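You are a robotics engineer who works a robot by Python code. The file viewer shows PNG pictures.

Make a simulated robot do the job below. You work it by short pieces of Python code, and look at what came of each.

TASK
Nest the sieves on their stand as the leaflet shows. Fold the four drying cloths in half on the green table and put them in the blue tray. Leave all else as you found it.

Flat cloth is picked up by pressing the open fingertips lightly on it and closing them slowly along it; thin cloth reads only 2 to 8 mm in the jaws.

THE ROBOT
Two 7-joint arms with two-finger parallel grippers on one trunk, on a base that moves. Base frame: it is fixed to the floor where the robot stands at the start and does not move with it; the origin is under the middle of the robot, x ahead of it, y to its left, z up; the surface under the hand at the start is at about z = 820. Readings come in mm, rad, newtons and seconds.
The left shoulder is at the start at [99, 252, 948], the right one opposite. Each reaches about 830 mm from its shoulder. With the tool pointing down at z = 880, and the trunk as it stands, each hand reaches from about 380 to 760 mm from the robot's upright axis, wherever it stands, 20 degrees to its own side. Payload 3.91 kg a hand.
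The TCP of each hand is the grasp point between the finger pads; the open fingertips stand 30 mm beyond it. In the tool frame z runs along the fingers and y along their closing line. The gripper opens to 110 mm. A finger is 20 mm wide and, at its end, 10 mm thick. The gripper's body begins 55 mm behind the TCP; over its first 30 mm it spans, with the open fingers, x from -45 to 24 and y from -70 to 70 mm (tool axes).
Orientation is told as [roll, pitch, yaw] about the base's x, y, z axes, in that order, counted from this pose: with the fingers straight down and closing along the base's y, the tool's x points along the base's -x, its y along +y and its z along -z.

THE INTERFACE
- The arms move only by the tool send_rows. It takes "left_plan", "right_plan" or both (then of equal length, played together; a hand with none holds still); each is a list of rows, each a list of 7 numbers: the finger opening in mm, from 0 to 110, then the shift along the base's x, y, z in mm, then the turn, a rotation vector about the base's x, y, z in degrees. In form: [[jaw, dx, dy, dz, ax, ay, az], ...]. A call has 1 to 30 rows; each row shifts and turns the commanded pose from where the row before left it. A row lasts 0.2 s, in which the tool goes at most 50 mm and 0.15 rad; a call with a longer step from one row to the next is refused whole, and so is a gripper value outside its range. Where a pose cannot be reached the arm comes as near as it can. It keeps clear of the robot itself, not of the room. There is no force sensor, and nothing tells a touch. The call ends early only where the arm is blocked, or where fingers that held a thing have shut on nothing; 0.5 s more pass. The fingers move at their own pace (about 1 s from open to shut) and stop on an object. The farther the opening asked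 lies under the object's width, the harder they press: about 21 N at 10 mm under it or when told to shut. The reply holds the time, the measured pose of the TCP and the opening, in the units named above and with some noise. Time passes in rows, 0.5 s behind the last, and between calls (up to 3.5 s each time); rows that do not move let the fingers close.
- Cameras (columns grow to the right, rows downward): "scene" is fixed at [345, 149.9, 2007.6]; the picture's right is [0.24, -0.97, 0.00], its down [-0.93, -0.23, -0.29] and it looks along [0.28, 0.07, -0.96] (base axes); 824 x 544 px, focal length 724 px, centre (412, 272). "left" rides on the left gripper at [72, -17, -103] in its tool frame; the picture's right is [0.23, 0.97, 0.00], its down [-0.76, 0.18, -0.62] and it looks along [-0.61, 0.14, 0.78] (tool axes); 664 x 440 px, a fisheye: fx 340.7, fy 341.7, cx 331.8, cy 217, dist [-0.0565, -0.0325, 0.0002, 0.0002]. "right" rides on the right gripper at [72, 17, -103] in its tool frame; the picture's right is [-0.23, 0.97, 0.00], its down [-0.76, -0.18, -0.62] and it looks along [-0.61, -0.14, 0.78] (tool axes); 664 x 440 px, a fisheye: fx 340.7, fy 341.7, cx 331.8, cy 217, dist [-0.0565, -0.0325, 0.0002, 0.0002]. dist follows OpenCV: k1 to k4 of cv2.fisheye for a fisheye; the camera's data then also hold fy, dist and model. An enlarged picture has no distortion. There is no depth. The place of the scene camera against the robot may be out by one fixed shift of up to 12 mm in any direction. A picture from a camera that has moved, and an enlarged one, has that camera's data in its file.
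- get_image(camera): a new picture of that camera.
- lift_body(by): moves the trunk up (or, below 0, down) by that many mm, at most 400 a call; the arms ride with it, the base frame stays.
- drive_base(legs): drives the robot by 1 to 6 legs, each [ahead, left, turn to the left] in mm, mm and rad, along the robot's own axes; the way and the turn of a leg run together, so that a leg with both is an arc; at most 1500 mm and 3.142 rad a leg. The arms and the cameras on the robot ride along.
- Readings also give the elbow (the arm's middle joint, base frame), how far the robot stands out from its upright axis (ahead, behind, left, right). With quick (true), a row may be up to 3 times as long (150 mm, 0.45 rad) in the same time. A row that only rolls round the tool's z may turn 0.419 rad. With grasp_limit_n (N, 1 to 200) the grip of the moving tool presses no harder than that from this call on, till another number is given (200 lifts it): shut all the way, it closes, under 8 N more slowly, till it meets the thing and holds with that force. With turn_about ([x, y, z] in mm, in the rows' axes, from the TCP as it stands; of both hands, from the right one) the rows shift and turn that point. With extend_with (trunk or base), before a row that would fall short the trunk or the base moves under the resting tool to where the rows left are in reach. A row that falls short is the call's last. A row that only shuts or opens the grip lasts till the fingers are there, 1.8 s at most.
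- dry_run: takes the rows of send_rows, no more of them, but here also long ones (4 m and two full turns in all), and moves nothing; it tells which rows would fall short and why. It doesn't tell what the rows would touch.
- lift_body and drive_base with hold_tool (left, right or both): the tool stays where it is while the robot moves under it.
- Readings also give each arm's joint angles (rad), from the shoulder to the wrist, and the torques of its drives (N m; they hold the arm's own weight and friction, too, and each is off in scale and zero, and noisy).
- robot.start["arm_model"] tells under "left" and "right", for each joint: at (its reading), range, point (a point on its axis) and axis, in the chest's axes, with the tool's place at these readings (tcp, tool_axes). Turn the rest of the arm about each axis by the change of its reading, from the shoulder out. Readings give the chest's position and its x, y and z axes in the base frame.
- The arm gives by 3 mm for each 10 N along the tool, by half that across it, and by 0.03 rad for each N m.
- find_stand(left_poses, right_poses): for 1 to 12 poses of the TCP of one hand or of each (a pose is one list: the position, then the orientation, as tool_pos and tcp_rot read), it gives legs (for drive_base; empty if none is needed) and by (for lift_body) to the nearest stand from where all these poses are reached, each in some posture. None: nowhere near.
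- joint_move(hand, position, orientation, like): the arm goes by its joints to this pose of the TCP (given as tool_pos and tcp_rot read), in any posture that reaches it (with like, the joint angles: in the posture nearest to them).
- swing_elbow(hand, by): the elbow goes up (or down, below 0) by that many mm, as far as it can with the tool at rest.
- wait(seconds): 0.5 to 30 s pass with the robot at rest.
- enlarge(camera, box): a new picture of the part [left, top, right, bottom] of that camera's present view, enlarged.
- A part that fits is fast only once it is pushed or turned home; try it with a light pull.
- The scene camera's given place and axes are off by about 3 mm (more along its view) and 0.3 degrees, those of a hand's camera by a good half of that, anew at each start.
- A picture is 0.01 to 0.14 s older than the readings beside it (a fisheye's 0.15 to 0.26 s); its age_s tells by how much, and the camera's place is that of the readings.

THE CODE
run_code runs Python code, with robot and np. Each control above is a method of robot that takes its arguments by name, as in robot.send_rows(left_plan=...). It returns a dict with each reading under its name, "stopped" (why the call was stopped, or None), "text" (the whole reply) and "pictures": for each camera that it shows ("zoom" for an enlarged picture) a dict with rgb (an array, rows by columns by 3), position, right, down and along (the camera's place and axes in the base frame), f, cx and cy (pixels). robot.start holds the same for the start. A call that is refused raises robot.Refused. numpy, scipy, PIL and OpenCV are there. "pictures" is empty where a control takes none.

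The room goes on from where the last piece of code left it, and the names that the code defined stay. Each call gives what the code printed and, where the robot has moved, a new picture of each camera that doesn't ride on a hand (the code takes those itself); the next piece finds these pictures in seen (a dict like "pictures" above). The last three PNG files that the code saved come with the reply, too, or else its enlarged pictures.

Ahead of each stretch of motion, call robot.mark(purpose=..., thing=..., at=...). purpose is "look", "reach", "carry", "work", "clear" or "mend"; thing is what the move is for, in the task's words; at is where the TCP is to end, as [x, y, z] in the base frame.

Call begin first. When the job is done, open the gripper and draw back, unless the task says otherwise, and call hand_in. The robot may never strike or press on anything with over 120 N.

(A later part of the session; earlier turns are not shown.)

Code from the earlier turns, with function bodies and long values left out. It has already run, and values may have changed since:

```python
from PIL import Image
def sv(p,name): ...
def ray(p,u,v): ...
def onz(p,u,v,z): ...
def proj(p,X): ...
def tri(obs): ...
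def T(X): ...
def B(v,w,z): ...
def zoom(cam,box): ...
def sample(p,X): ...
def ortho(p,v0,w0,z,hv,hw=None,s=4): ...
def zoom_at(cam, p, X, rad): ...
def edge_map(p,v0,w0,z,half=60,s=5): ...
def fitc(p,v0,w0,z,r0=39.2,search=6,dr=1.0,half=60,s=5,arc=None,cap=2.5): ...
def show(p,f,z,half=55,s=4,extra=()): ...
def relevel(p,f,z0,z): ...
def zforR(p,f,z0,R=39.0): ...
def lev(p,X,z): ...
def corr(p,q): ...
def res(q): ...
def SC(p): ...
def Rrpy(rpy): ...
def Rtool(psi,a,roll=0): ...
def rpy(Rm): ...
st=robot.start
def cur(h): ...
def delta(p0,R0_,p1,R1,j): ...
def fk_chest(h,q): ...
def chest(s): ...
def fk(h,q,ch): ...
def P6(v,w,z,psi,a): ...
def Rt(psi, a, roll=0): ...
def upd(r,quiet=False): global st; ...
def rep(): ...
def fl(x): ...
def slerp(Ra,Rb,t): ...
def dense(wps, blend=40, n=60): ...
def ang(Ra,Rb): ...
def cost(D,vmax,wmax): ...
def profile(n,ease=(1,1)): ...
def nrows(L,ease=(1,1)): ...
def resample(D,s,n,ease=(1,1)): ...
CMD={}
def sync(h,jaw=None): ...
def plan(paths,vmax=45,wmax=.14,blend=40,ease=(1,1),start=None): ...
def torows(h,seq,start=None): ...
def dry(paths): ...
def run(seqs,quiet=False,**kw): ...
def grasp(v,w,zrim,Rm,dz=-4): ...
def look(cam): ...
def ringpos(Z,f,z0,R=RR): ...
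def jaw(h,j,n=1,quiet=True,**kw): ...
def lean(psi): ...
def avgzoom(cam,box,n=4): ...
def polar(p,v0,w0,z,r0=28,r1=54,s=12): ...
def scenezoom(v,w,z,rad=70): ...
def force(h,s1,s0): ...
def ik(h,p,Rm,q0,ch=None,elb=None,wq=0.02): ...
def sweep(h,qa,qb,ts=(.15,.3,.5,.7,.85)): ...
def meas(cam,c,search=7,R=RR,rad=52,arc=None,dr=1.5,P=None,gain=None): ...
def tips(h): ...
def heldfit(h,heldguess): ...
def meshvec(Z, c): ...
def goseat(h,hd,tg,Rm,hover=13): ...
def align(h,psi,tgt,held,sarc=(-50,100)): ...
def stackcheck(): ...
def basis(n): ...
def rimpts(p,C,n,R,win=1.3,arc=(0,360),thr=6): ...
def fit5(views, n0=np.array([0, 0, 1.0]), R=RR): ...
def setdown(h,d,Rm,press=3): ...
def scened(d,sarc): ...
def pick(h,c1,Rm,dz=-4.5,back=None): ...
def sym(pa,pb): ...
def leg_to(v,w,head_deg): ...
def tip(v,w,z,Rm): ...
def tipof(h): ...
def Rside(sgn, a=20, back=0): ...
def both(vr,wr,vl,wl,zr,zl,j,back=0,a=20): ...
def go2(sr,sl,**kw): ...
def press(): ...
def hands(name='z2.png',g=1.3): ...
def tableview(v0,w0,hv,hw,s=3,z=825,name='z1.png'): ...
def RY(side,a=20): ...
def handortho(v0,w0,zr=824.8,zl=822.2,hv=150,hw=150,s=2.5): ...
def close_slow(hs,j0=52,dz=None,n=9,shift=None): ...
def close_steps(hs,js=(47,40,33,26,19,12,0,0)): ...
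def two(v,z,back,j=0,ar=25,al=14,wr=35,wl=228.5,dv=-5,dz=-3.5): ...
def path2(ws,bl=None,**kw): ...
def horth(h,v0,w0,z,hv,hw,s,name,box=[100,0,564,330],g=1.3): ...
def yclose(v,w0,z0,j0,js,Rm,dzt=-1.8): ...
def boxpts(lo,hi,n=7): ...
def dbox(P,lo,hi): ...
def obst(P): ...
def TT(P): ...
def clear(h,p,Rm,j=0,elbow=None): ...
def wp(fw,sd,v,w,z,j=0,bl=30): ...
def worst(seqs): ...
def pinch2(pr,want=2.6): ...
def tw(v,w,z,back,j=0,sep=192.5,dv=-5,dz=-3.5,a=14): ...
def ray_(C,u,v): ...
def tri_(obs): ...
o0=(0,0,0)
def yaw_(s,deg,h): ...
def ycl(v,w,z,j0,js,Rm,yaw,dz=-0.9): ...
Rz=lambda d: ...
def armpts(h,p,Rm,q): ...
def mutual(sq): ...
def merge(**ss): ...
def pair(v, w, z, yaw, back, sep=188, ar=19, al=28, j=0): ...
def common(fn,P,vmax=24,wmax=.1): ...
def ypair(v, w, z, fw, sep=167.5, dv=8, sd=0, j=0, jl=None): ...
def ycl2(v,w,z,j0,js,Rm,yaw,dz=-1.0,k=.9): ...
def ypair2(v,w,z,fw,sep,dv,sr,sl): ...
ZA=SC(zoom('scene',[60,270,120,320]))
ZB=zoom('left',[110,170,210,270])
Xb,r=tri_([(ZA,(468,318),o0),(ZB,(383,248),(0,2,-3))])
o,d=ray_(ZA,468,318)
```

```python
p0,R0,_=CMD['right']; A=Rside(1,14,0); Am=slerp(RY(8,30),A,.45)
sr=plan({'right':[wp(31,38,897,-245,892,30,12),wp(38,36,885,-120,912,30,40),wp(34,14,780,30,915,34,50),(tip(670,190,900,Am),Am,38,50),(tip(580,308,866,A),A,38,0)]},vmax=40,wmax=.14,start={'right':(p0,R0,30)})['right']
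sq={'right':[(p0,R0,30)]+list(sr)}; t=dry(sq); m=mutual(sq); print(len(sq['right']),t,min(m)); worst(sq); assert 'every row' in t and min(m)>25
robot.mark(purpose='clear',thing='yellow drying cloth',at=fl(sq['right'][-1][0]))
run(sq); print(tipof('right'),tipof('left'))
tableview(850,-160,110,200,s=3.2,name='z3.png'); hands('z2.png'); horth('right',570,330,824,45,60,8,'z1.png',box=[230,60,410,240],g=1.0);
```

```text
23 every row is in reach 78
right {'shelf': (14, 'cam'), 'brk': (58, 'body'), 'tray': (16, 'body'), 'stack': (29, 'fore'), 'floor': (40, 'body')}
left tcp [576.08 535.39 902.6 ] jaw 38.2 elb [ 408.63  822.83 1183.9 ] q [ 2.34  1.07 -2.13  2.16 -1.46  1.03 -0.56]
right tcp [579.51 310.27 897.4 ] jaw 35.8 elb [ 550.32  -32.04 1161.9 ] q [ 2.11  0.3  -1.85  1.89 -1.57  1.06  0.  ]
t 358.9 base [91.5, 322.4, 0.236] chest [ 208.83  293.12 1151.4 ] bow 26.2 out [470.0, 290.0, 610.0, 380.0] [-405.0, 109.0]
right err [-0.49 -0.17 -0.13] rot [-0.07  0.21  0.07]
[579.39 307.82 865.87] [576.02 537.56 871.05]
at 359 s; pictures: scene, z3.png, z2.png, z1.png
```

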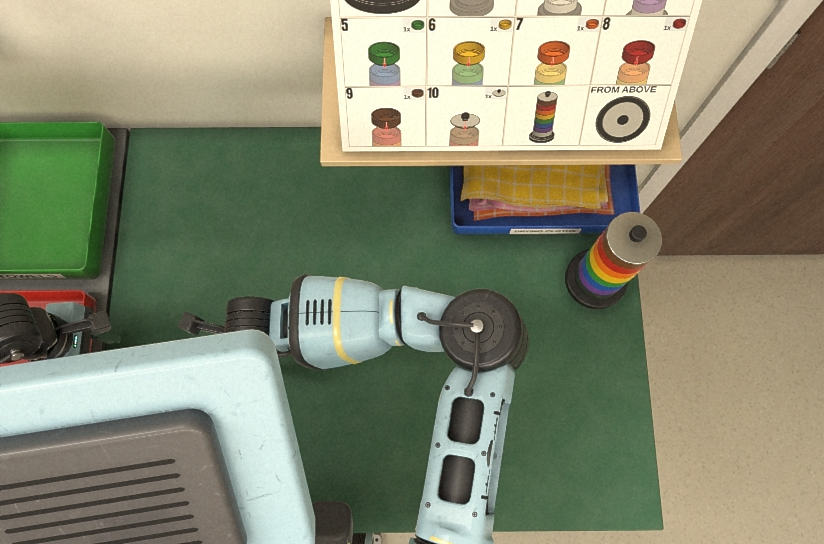

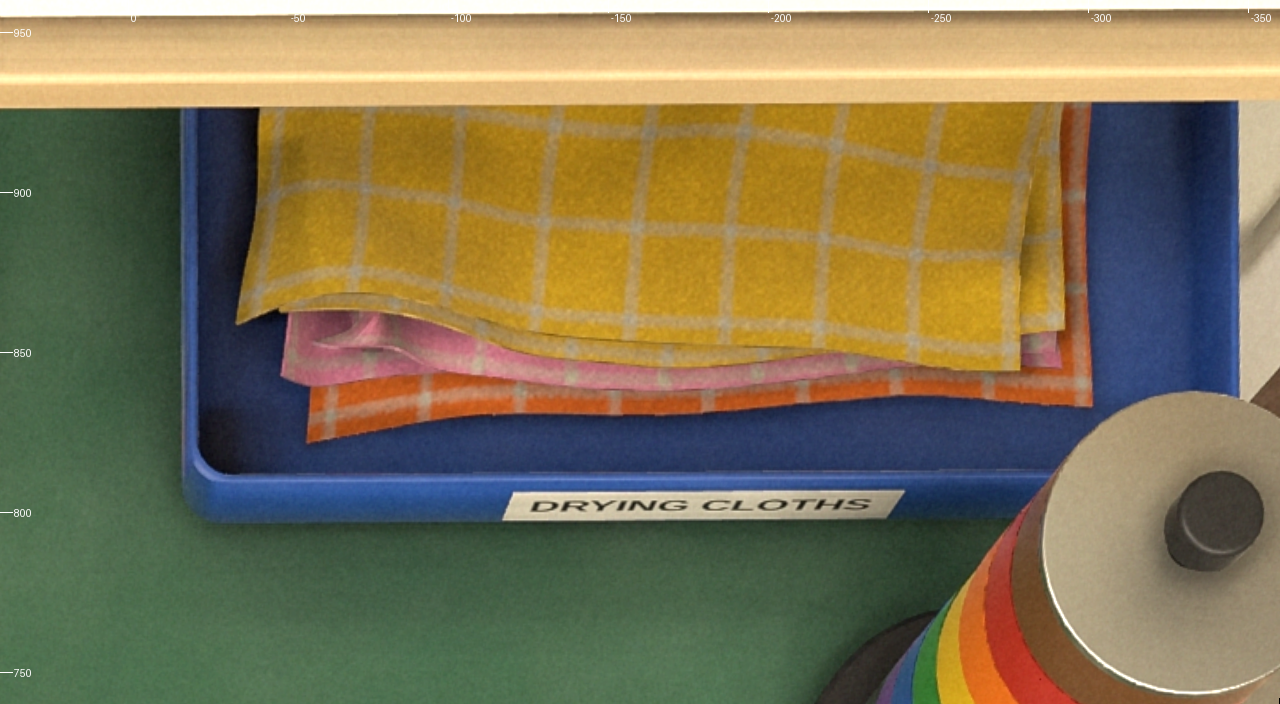

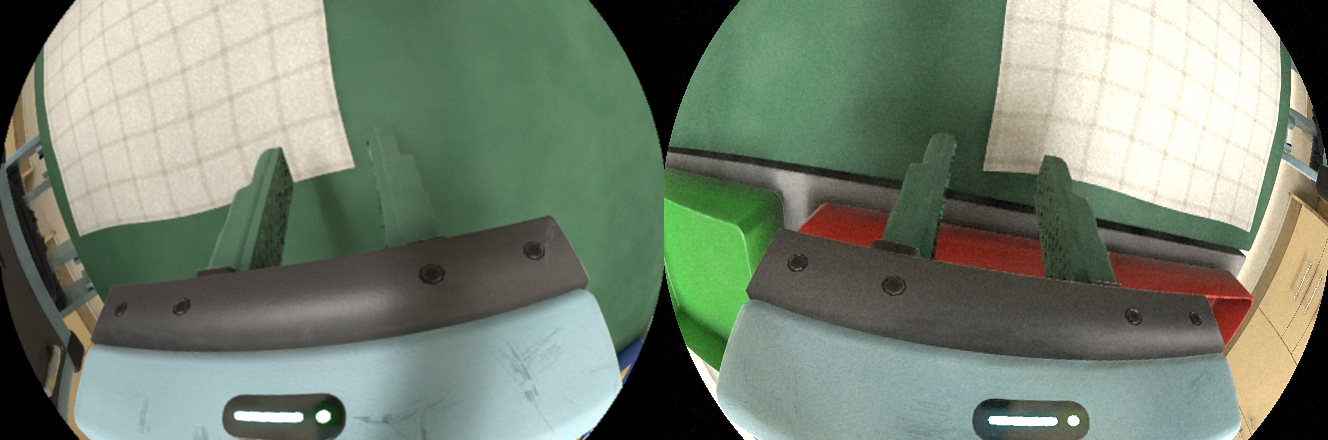

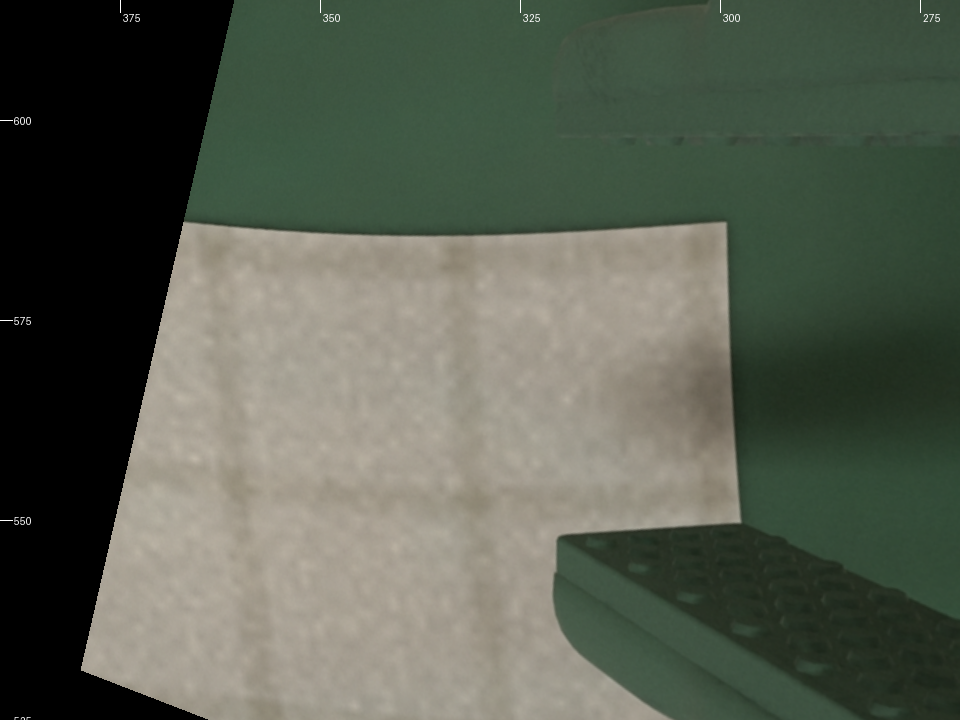

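```python
A,Bm=Rside(1,14,1.5),Rside(-1,14,1.5); s_free=st
sq=plan({'right':[(tip(574.5,309,840,A),A,36,8),(tip(574.5,309,820.6,A),A,36,0)],'left':[(tip(567,536.5,838,Bm),Bm,36,8),(tip(567,536.5,816.4,Bm),Bm,36,0)]},vmax=13,wmax=.08)
t=dry(sq); m=mutual(sq); print(len(sq['left']),t,min(m)); assert 'every row' in t and min(m)>20
robot.mark(purpose='reach',thing='white drying cloth',at=fl(sq['right'][-1][0]))
run(sq,quiet=True); pr=press(); hands('z2.png',1.0)
```

```text
6 every row is in reach 76
right tip [573.9  309.25 822.48] pressed 1.9 force [2.93 0.69 2.27] jaw 35.8
left tip [565.38 536.49 820.06] pressed 3.7 force [ 2.06 -1.03  0.89] jaw 35.1
at 360 s; pictures: scene, z2.png
```

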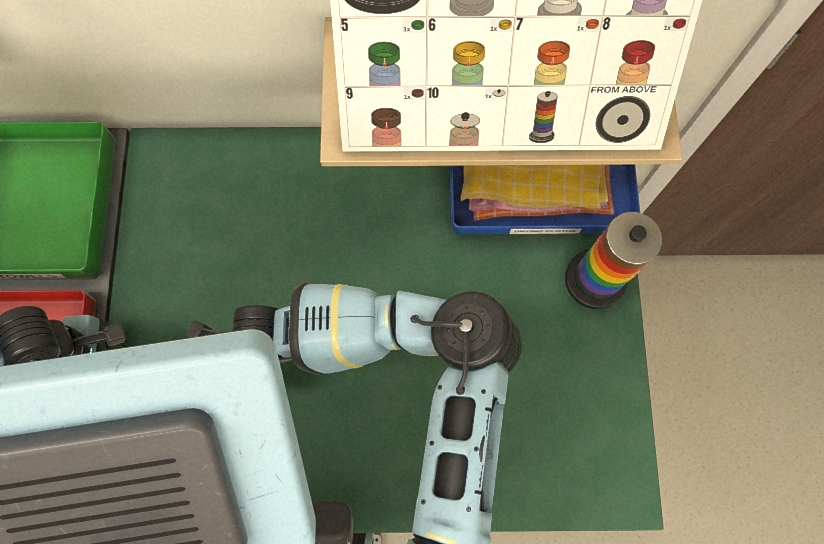

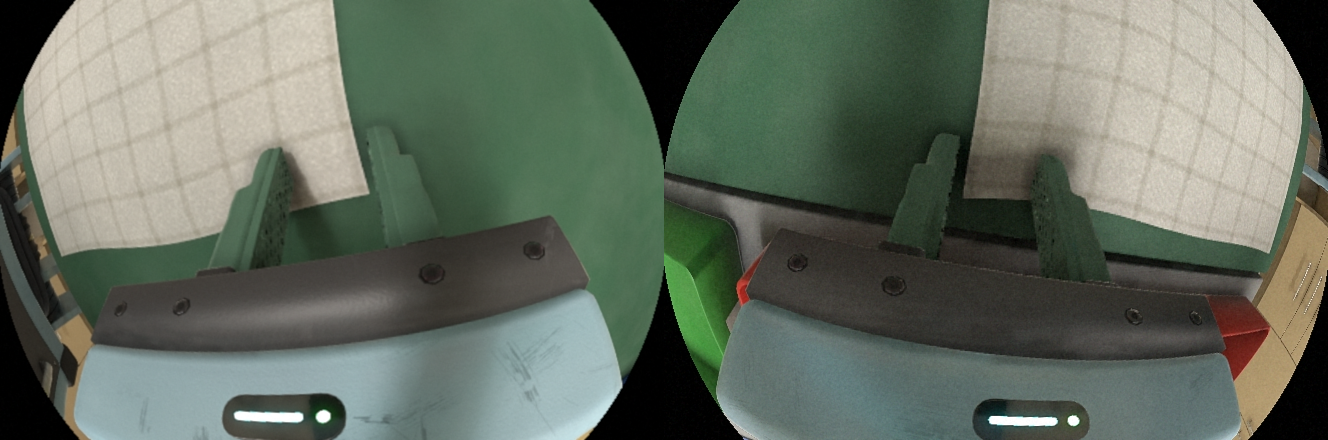

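```python
js=[35,31,27,23,19,14,8,0,0]
sq={'right':ycl(574.5,309,820.6,36,js,A,90,dz=-.8),'left':ycl(567,536.5,815.2,36,js,Bm,90,dz=-.8)}
run(sq,quiet=True); pr=press(); hands('z2.png',1.0)
```

```text
right tip [564.69 309.47 822.57] pressed 2.8 force [6.96 4.57 4.76] jaw 3.5
left tip [556.43 536.22 820.47] pressed 6.1 force [ 6.69 -2.89  5.33] jaw 1.7
at 362 s; pictures: scene, z2.png
```

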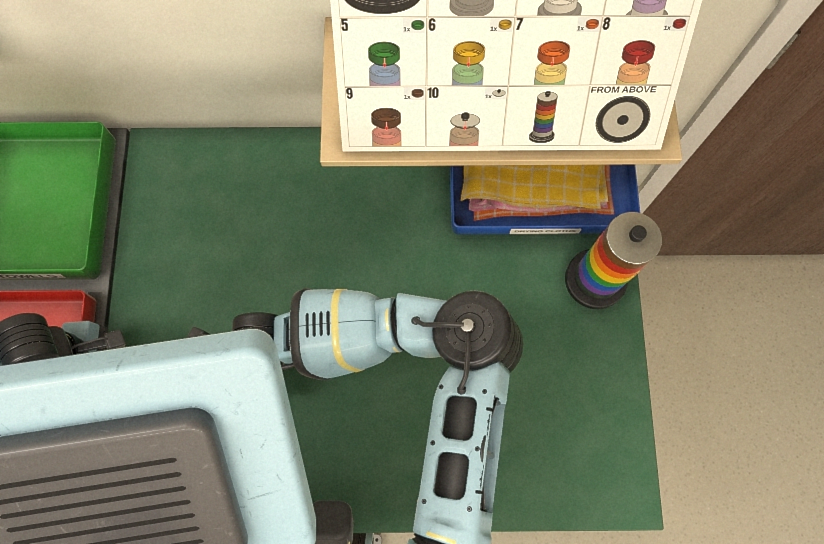

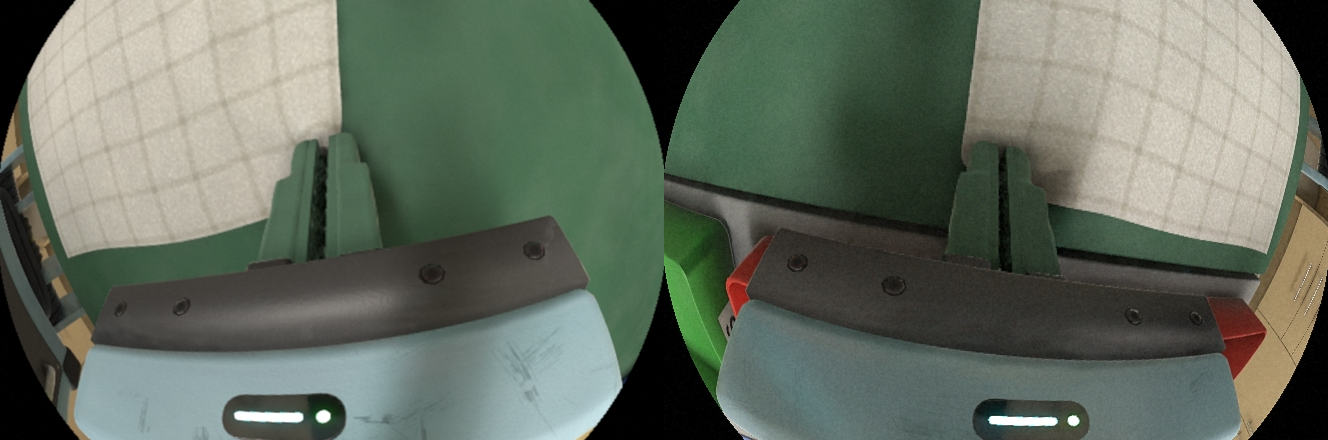

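```python
Za=zoom('right',[260,100,400,240]); Zb=zoom('left',[265,100,405,240])
Image.fromarray(np.clip(np.hstack([Za['rgb'],Zb['rgb']])*1.2,0,255).astype(np.uint8)).save('z1.png')
```

```text
at 362 s; pictures: z1.png
```

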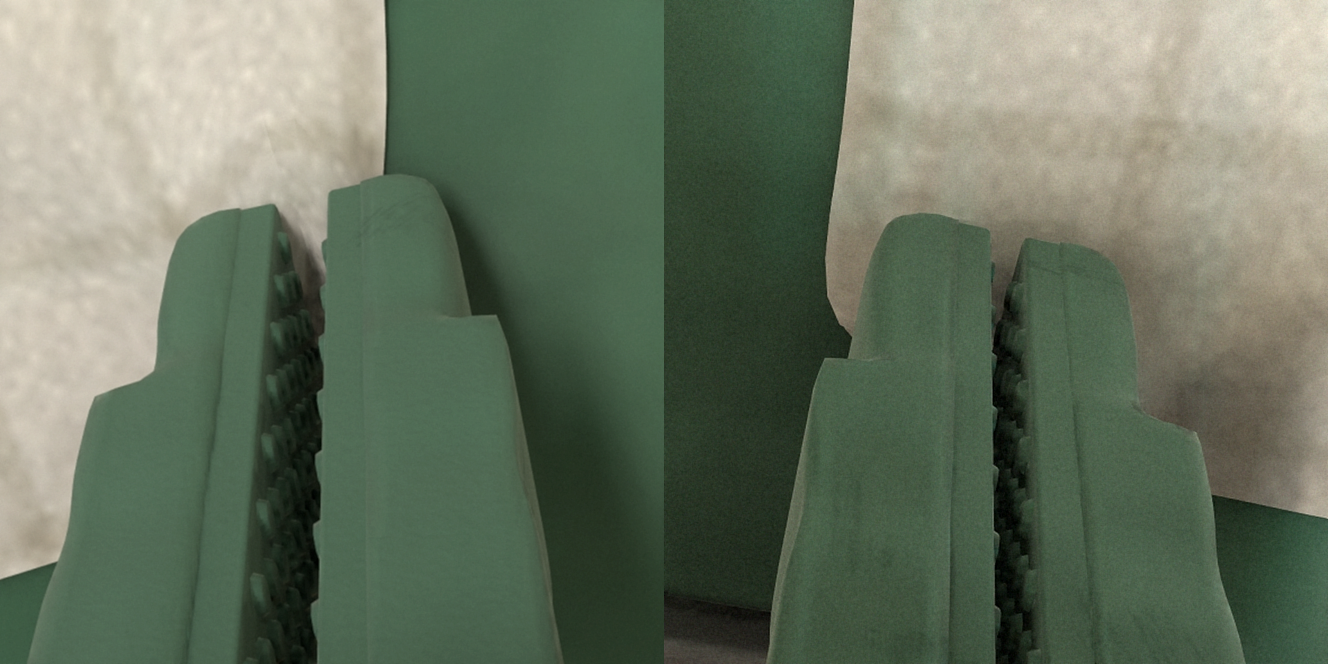

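```python
def wpair(v,w,z,yaw,back,sep,a=14,j=0):
    # v,w: middle between the tips (scene frame)
    c,s=np.cos(np.radians(yaw)),np.sin(np.radians(yaw)); A=Rz(yaw)@Rside(1,a,back); Bm=Rz(yaw)@Rside(-1,a,back)
    return (tip(v+s*sep/2+5,w-c*sep/2,z+2,A),A,j),(tip(v-s*sep/2+1,w+c*sep/2+2,z-3,Bm),Bm,j)
sq=common(wpair,[(557,421.7,819,1,1.5,225),(556,421.7,835,1,1,225),(556,421.7,865,.5,0,225)],vmax=13)
robot.mark(purpose='work',thing='white drying cloth',at=fl(sq['right'][-1][0]))
run(sq); hands('z2.png',1.0)
```

```text
STOPPED: stopped in row 3 (left hand): the held thing left the tool; the commanded pose is now the measured one
clock: 363.1
left_tool_pos: [409.2, 651.7, 870.5]
left_tcp_rot: [0.023, 0.251, 1.838]
left_gripper_width: 0.4
left_joint angles: [2.26, 1.087, -2.143, 2.21, -1.56, 0.997, -0.492]
left_joint torques: [11.79, -1.93, 7.18, 0.46, 0.24, 0.08, 0.04]
left_elbow: [195.9, 900.0, 1166.1]
right_tool_pos: [471.7, 438.2, 873.2]
right_tcp_rot: [-0.022, 0.241, -1.32]
right_gripper_width: 2.6
right_joint angles: [2.086, 0.286, -1.887, 1.915, -1.607, 1.03, 0.033]
right_joint torques: [16.47, -1.2, 8.8, -0.54, -0.18, -0.23, -0.05]
right_elbow: [543.1, 106.1, 1150.0]
left joints allow a turn about the tool's z of: [2.443, -3.491]
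right joints allow a turn about the tool's z of: [2.967, -2.967]
trunk travel left (down, up): [-404.0, 110.0]
robot x, y, heading: [91.4, 322.4, 0.236]
stands out: [460.0, 290.0, 610.0, 380.0]
chest position: [132.5, 334.6, 1150.1]
chest axes: [[0.8709, 0.2107, -0.444], [-0.2351, 0.972, 0.0], [0.4316, 0.1044, 0.896]]
stopped in row 3 (left hand): the held thing left the tool; the commanded pose is now the measured one
Traceback (most recent call last):
  File "code190", line 7, in <module>
    run(sq); hands('z2.png',1.0)
    ~~~^^^^
  File "code15", line 67, in run
    raise RuntimeError('stopped')
RuntimeError: stopped
at 363 s; pictures: scene
```

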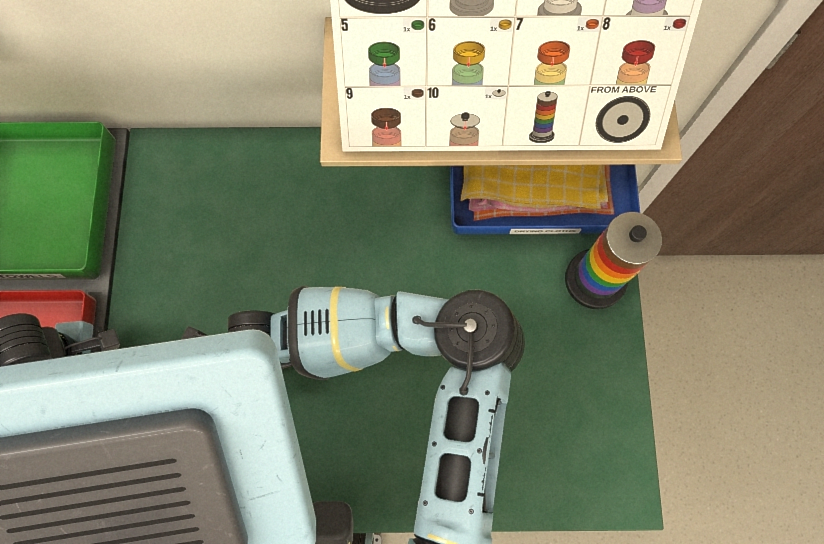

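```python
print(tipof('right'),tipof('left'),CMD['right'][2],CMD['left'][2]); hands('z2.png',1.0)
horth('left',560,510,821,45,60,8,'z1.png',box=[250,60,450,260],g=1.0)
Za=zoom('right',[240,70,420,250]); Image.fromarray(Za['rgb']).save('z3.png')
```

```text
[562.52 309.49 841.69] [553.03 536.53 838.96] 0 0
at 363 s; pictures: z2.png, z1.png, z3.png
```

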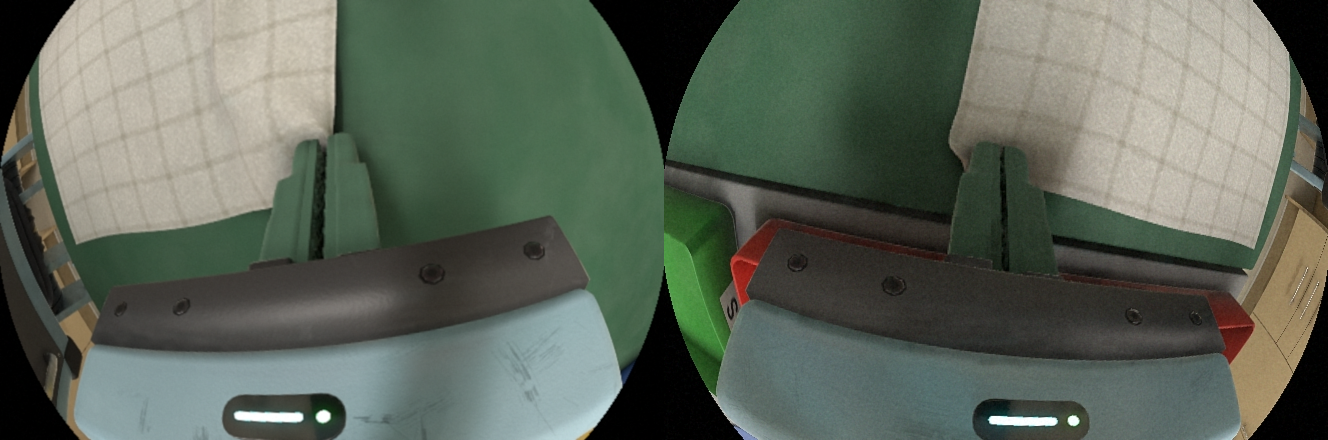

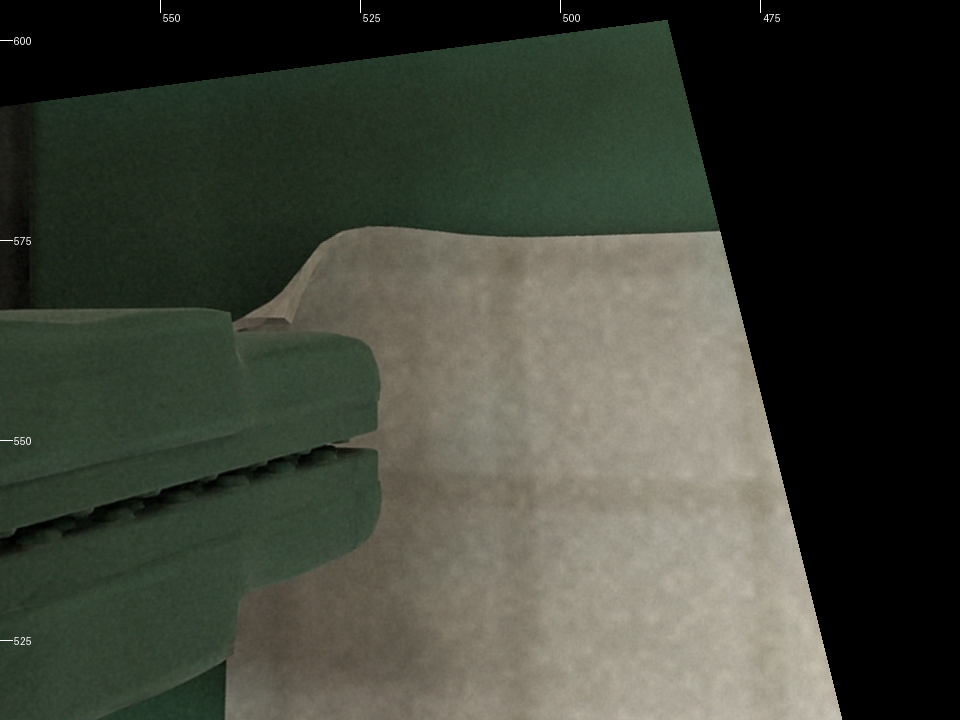

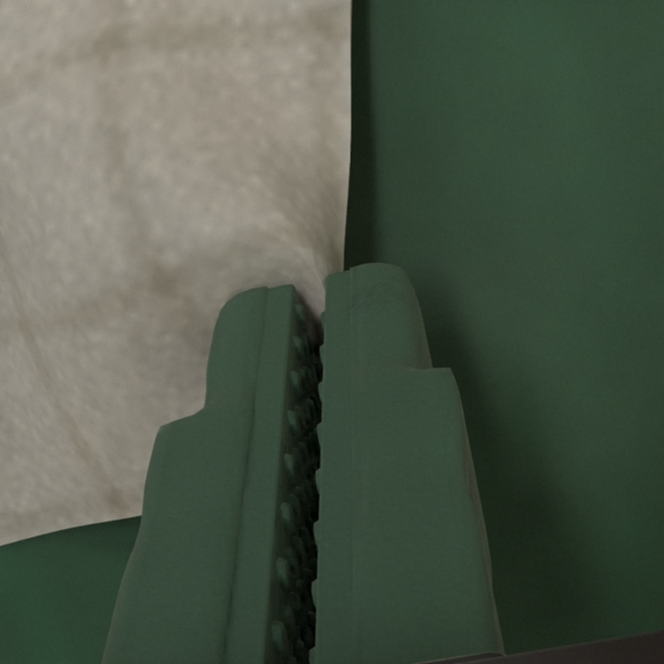

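```python
Bm=Rside(-1,20,1.5); s_free=st
sq=plan({'left':[(tip(562,524,843,Bm),Bm,40,4),(tip(563,520,838,Bm),Bm,40,4),(tip(563,520,815.6,Bm),Bm,40,0)]},vmax=9,wmax=.05)
sq={'left':[(CMD['left'][0],CMD['left'][1],40)]+list(sq['left'])}
robot.mark(purpose='mend',thing='white drying cloth',at=fl(sq['left'][-1][0]))
run(sq,quiet=True); pr=press(); hands('z2.png',1.0); horth('left',560,510,821,45,60,8,'z1.png',box=[230,50,450,270],g=1.0);
```

```text
right tip [562.1  309.49 841.79] pressed 0.1 force [ 2.13  2.58 -3.78] jaw 2.6
left tip [562.89 520.31 819.8 ] pressed 4.2 force [-1.85  2.   10.46] jaw 39.6
at 365 s; pictures: scene, z2.png, z1.png
```

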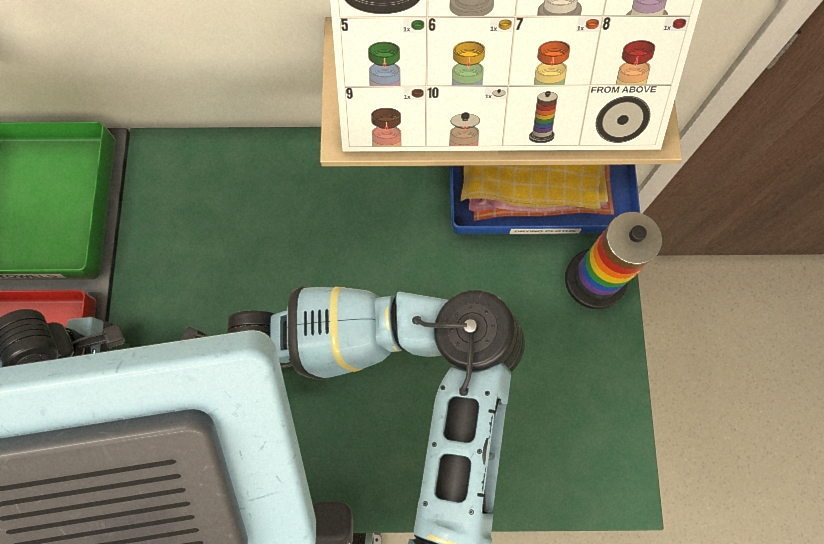

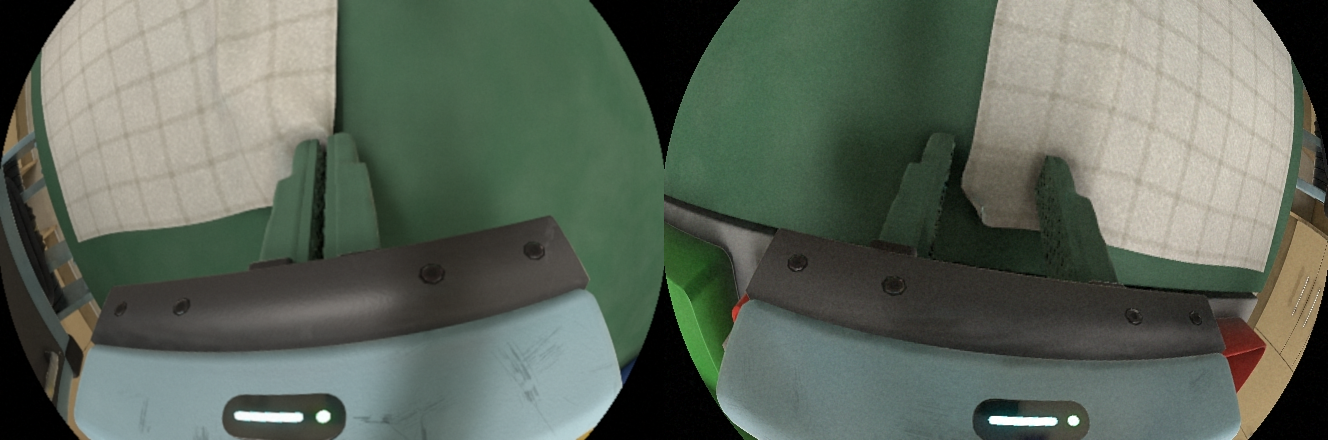

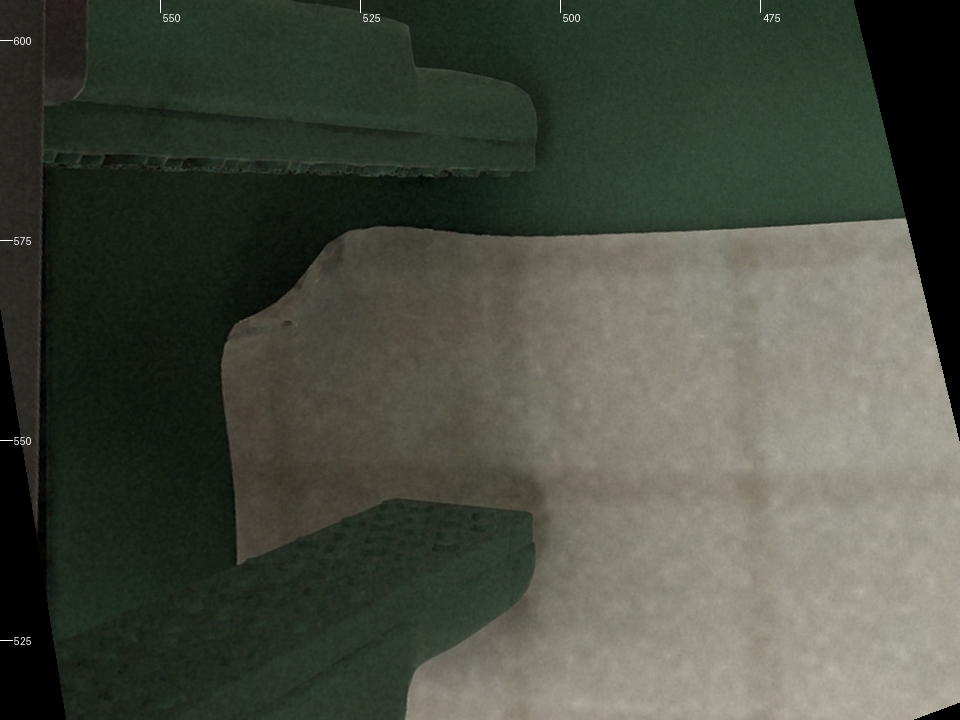

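```python
run({'left':ycl(563,520,815.6,40,[36,32,28,24,20,14,8,0,0],Bm,90,dz=-.4)},quiet=True); pr=press(); hands('z2.png',1.0)
Zb=zoom('left',[240,70,420,250]); Image.fromarray(Zb['rgb']).save('z3.png')
```

```text
right tip [562.2  309.47 841.79] pressed 0.1 force [ 0.63  3.65 -3.42] jaw 2.6
left tip [549.22 519.55 819.8 ] pressed 4.6 force [-0.58  0.54 11.76] jaw 4.2
at 367 s; pictures: scene, z2.png, z3.png
```

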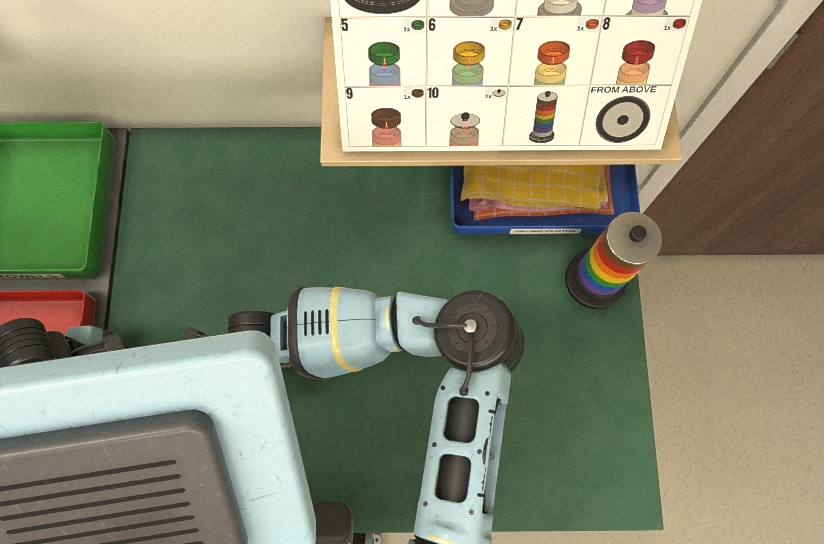

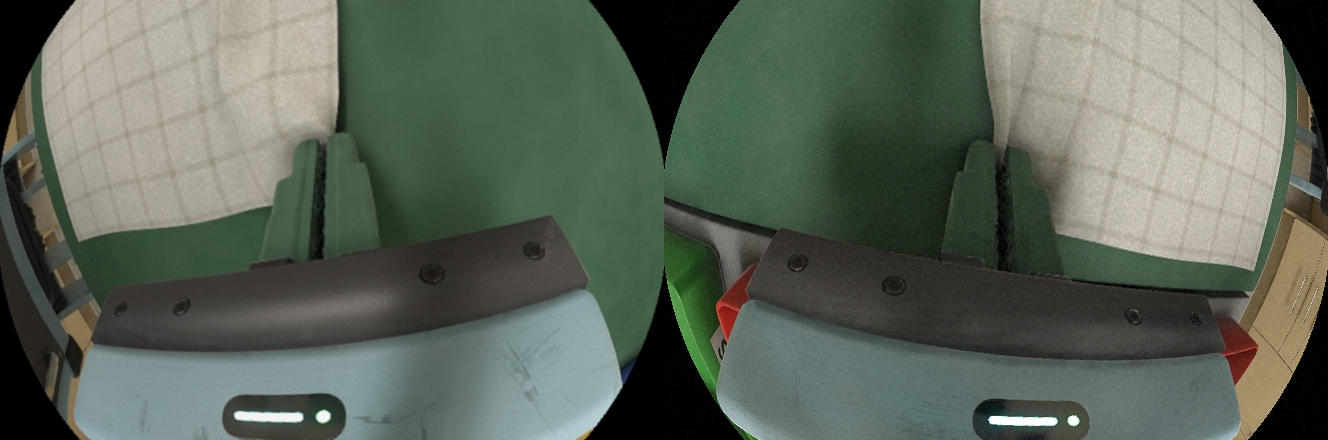

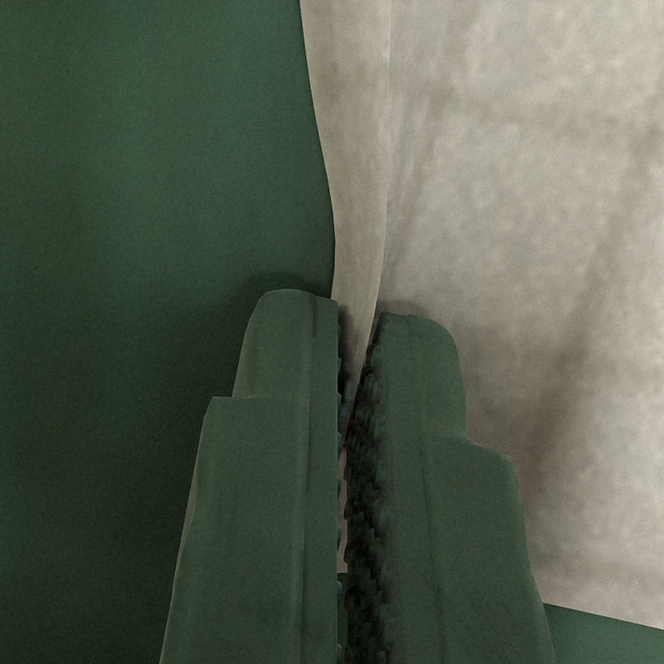

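```python
def wpair(v,w,z,yaw,back,sep,dz,j=0):
    # v,w,z: middle between the tips (scene frame); dz: right tip higher than left
    c,s=np.cos(np.radians(yaw)),np.sin(np.radians(yaw)); A=Rz(yaw)@Rside(1,14,back); Bm=Rz(yaw)@Rside(-1,20,back)
    return (tip(v+s*sep/2+5,w-c*sep/2,z+2+dz/2,A),A,j),(tip(v-s*sep/2+.5,w+c*sep/2+2,z-3-dz/2,Bm),Bm,j)
up=common(wpair,[(553,413.7,830,2,1,208,20),(558,413.7,865,1.5,1,208,8),(580,413,950,0,0,208.5,5),(612,408,1045,0,0,209,5),(645,360,1076,0,0,209,5),(680,230,1078,0,0,209,5),(692,157,1068,0,0,209,5)],vmax=30,wmax=.1)
print(len(up['right']),dry(up),min(mutual(up))); worst(up)
for h in up: print(np.round(np.array(torows(h,up[h]))[:3],1))
```

```text
19 every row is in reach 73
right {'shelf': (26, 'body'), 'brk': (146, 'body'), 'tray': (232, 'fing'), 'stack': (189, 'fore'), 'floor': (97, 'body')}
left {'shelf': (62, 'cam'), 'brk': (178, 'body'), 'tray': (339, 'fing'), 'stack': (451, 'cam'), 'floor': (75, 'body')}
[[ 0.  -0.2  0.1  8.3  0.2 -0.2  1.1]
 [ 0.   3.1  0.7 20.9 -0.   0.  -0.4]
 [ 0.   4.5  1.  26.1  0.1 -0.2 -0.6]]
[[ 0.   1.2 -0.  14.5  0.1 -0.5  1.9]
 [ 0.   4.3  1.1 28.1  0.   0.  -0.4]
 [ 0.   6.5  1.6 27.7  0.1 -0.2 -0.6]]
at 367 s; pictures: scene
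```

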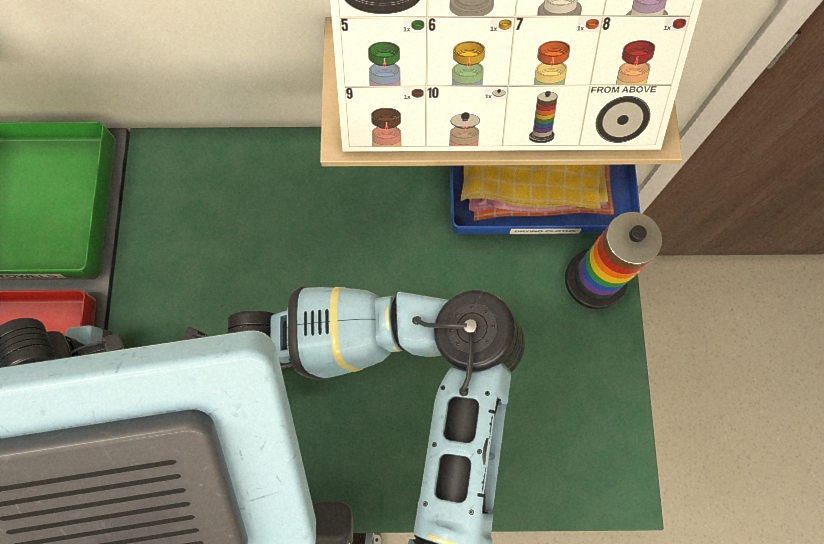

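```python
def mid(a,b): return ((a[0]+b[0])/2,slerp(a[1],b[1],.5),b[2])
up2={h:[mid(CMD[h],up[h][0]),up[h][0],mid(up[h][0],up[h][1]),up[h][1],mid(up[h][1],up[h][2])]+up[h][2:] for h in up}
robot.mark(purpose='carry',thing='white drying cloth',at=fl(up2['right'][-1][0]))
run(up2); print(tipof('right'),tipof('left'))
hands('z2.png',1.0); Z=zoom('scene',[220,170,480,340]); Image.fromarray(np.clip(Z['rgb']*1.1,0,255).astype(np.uint8)).save('z3.png')
```

```text
left tcp [ 692.05  264.7  1094.6 ] jaw 3.1 elb [ 532.05  593.47 1272.1 ] q [ 2.46  0.24 -1.8   1.4  -0.98  1.22 -0.49]
right tcp [ 696.85   55.11 1104.6 ] jaw 2.6 elb [ 464.5  -179.85 1219.  ] q [ 2.35  0.81 -1.59  1.57 -1.17  1.61 -0.78]
t 372.2 base [91.5, 322.4, 0.236] chest [ 209.22  293.43 1150.3 ] bow 26.3 out [590.0, 290.0, 380.0, 540.0] [-404.0, 110.0]
right err [-0.15  0.17  0.57] rot [-0.09  0.26  0.25]
left err [-0.45  0.34  0.49] rot [-0.16 -0.04 -0.02]
[ 696.7    52.66 1073.07] [ 692.05  263.74 1062.99]
at 373 s; pictures: scene, z2.png, z3.png
```

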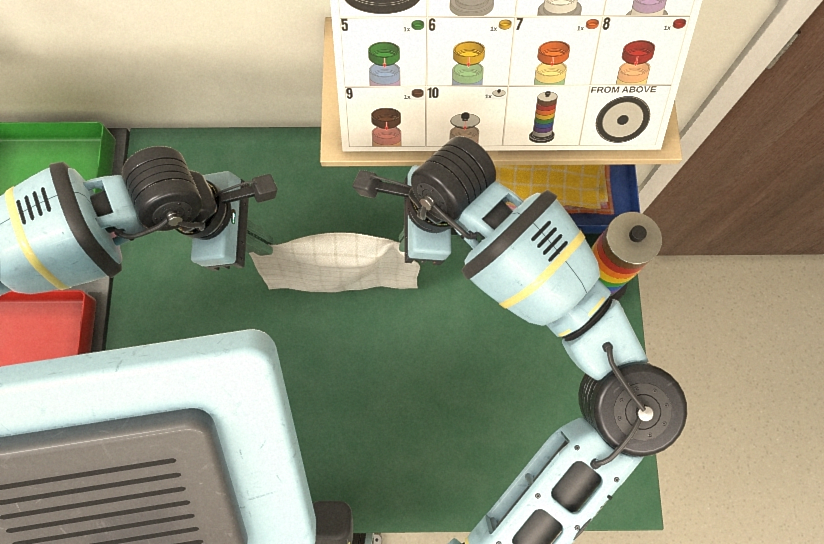

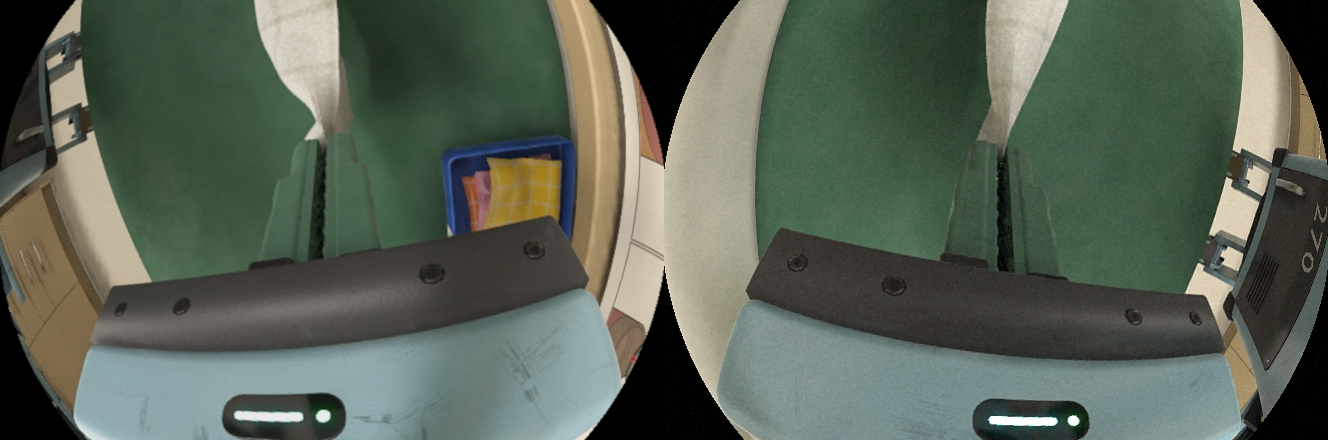

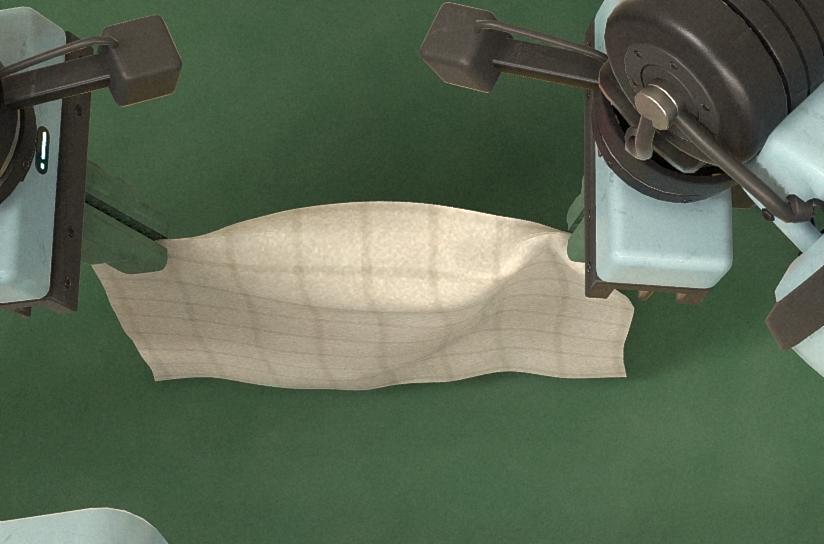

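```python
for zf,vf,b in ((935,962,-61),(928,964,-60)):
    lay=common(wpair,[(692,157,1068,0,0,209,5),(714,157,1046,0,-20,209,5),(762,157,1014,0,-47,209,5),(838,157,978,0,-59,209,5),(905,157,953,0,b,209,5),(vf,157,zf,0,b,209,5)],vmax=22,wmax=.11)
    t=dry(lay); print(len(lay['right']),t,min(mutual(lay))); worst(lay)
```

```text
19 every row is in reach 74
right {'shelf': (21, 'body'), 'brk': (40, 'cam'), 'tray': (46, 'body'), 'stack': (116, 'fore'), 'floor': (88, 'body')}
left {'shelf': (62, 'cam'), 'brk': (73, 'cam'), 'tray': (249, 'cam'), 'stack': (419, 'cam'), 'floor': (80, 'body')}
19 every row is in reach 74
right {'shelf': (18, 'body'), 'brk': (41, 'cam'), 'tray': (41, 'body'), 'stack': (116, 'fore'), 'floor': (83, 'body')}
left {'shelf': (60, 'cam'), 'brk': (73, 'cam'), 'tray': (246, 'cam'), 'stack': (419, 'cam'), 'floor': (75, 'body')}
at 373 s; pictures: scene
```

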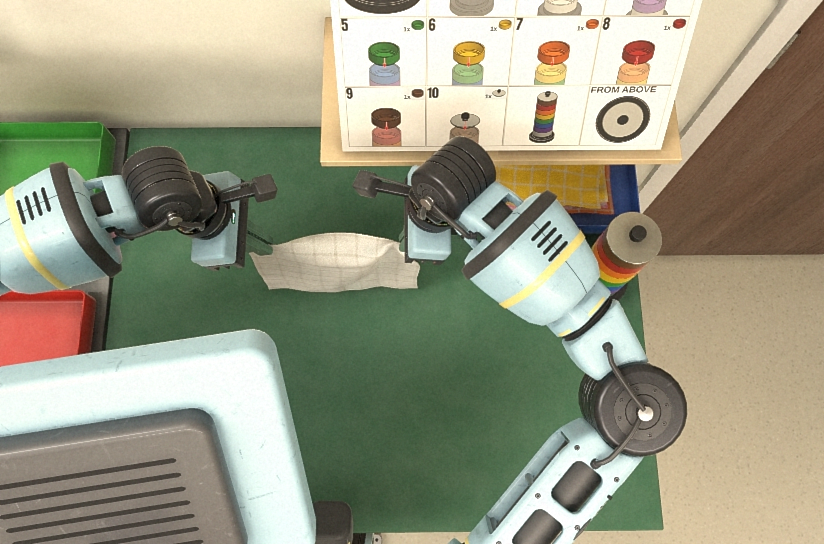

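```python
lay=common(wpair,[(692,157,1068,0,0,209,5),(713,157,1046,0,-21,209,5),(760,157,1012,0,-48,209,5),(836,157,975,0,-60,209,5),(903,157,950,0,-61,209,5),(958,157,931,0,-61,209,5)],vmax=22,wmax=.11)
t=dry(lay); worst(lay); assert 'every row' in t
robot.mark(purpose='work',thing='white drying cloth',at=fl(lay['right'][-1][0]))
run(lay); print(tipof('right'),tipof('left'))
hands('z2.png',1.1); tableview(850,150,130,200,s=3,name='z3.png');
```

```text
right {'shelf': (25, 'body'), 'brk': (46, 'cam'), 'tray': (42, 'body'), 'stack': (116, 'fore'), 'floor': (84, 'body')}
left {'shelf': (66, 'cam'), 'brk': (77, 'cam'), 'tray': (247, 'cam'), 'stack': (419, 'cam'), 'floor': (76, 'body')}
left tcp [930.47 264.42 940.9 ] jaw 2.9 elb [ 561.54  520.34 1143.  ] q [ 2.09  0.01 -2.16  0.94 -2.51  0.39  0.16]
right tcp [935.62  54.22 950.7 ] jaw 2.6 elb [ 509.93 -132.38 1116.  ] q [ 1.97  0.63 -1.78  1.22 -2.36  0.37 -0.5 ]
t 377.5 base [91.5, 322.4, 0.236] chest [ 209.05  293.17 1150.4 ] bow 26.3 out [800.0, 290.0, 320.0, 500.0] [-404.0, 110.0]
right err [ 0.2  -0.72 -0.09] rot [0.01 0.03 0.2 ]
left err [-0.38  0.05  0.07] rot [ 0.15 -0.03  0.05]
[963.2   51.88 935.4 ] [958.13 263.61 925.61]
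at 378 s; pictures: scene, z2.png, z3.png
```

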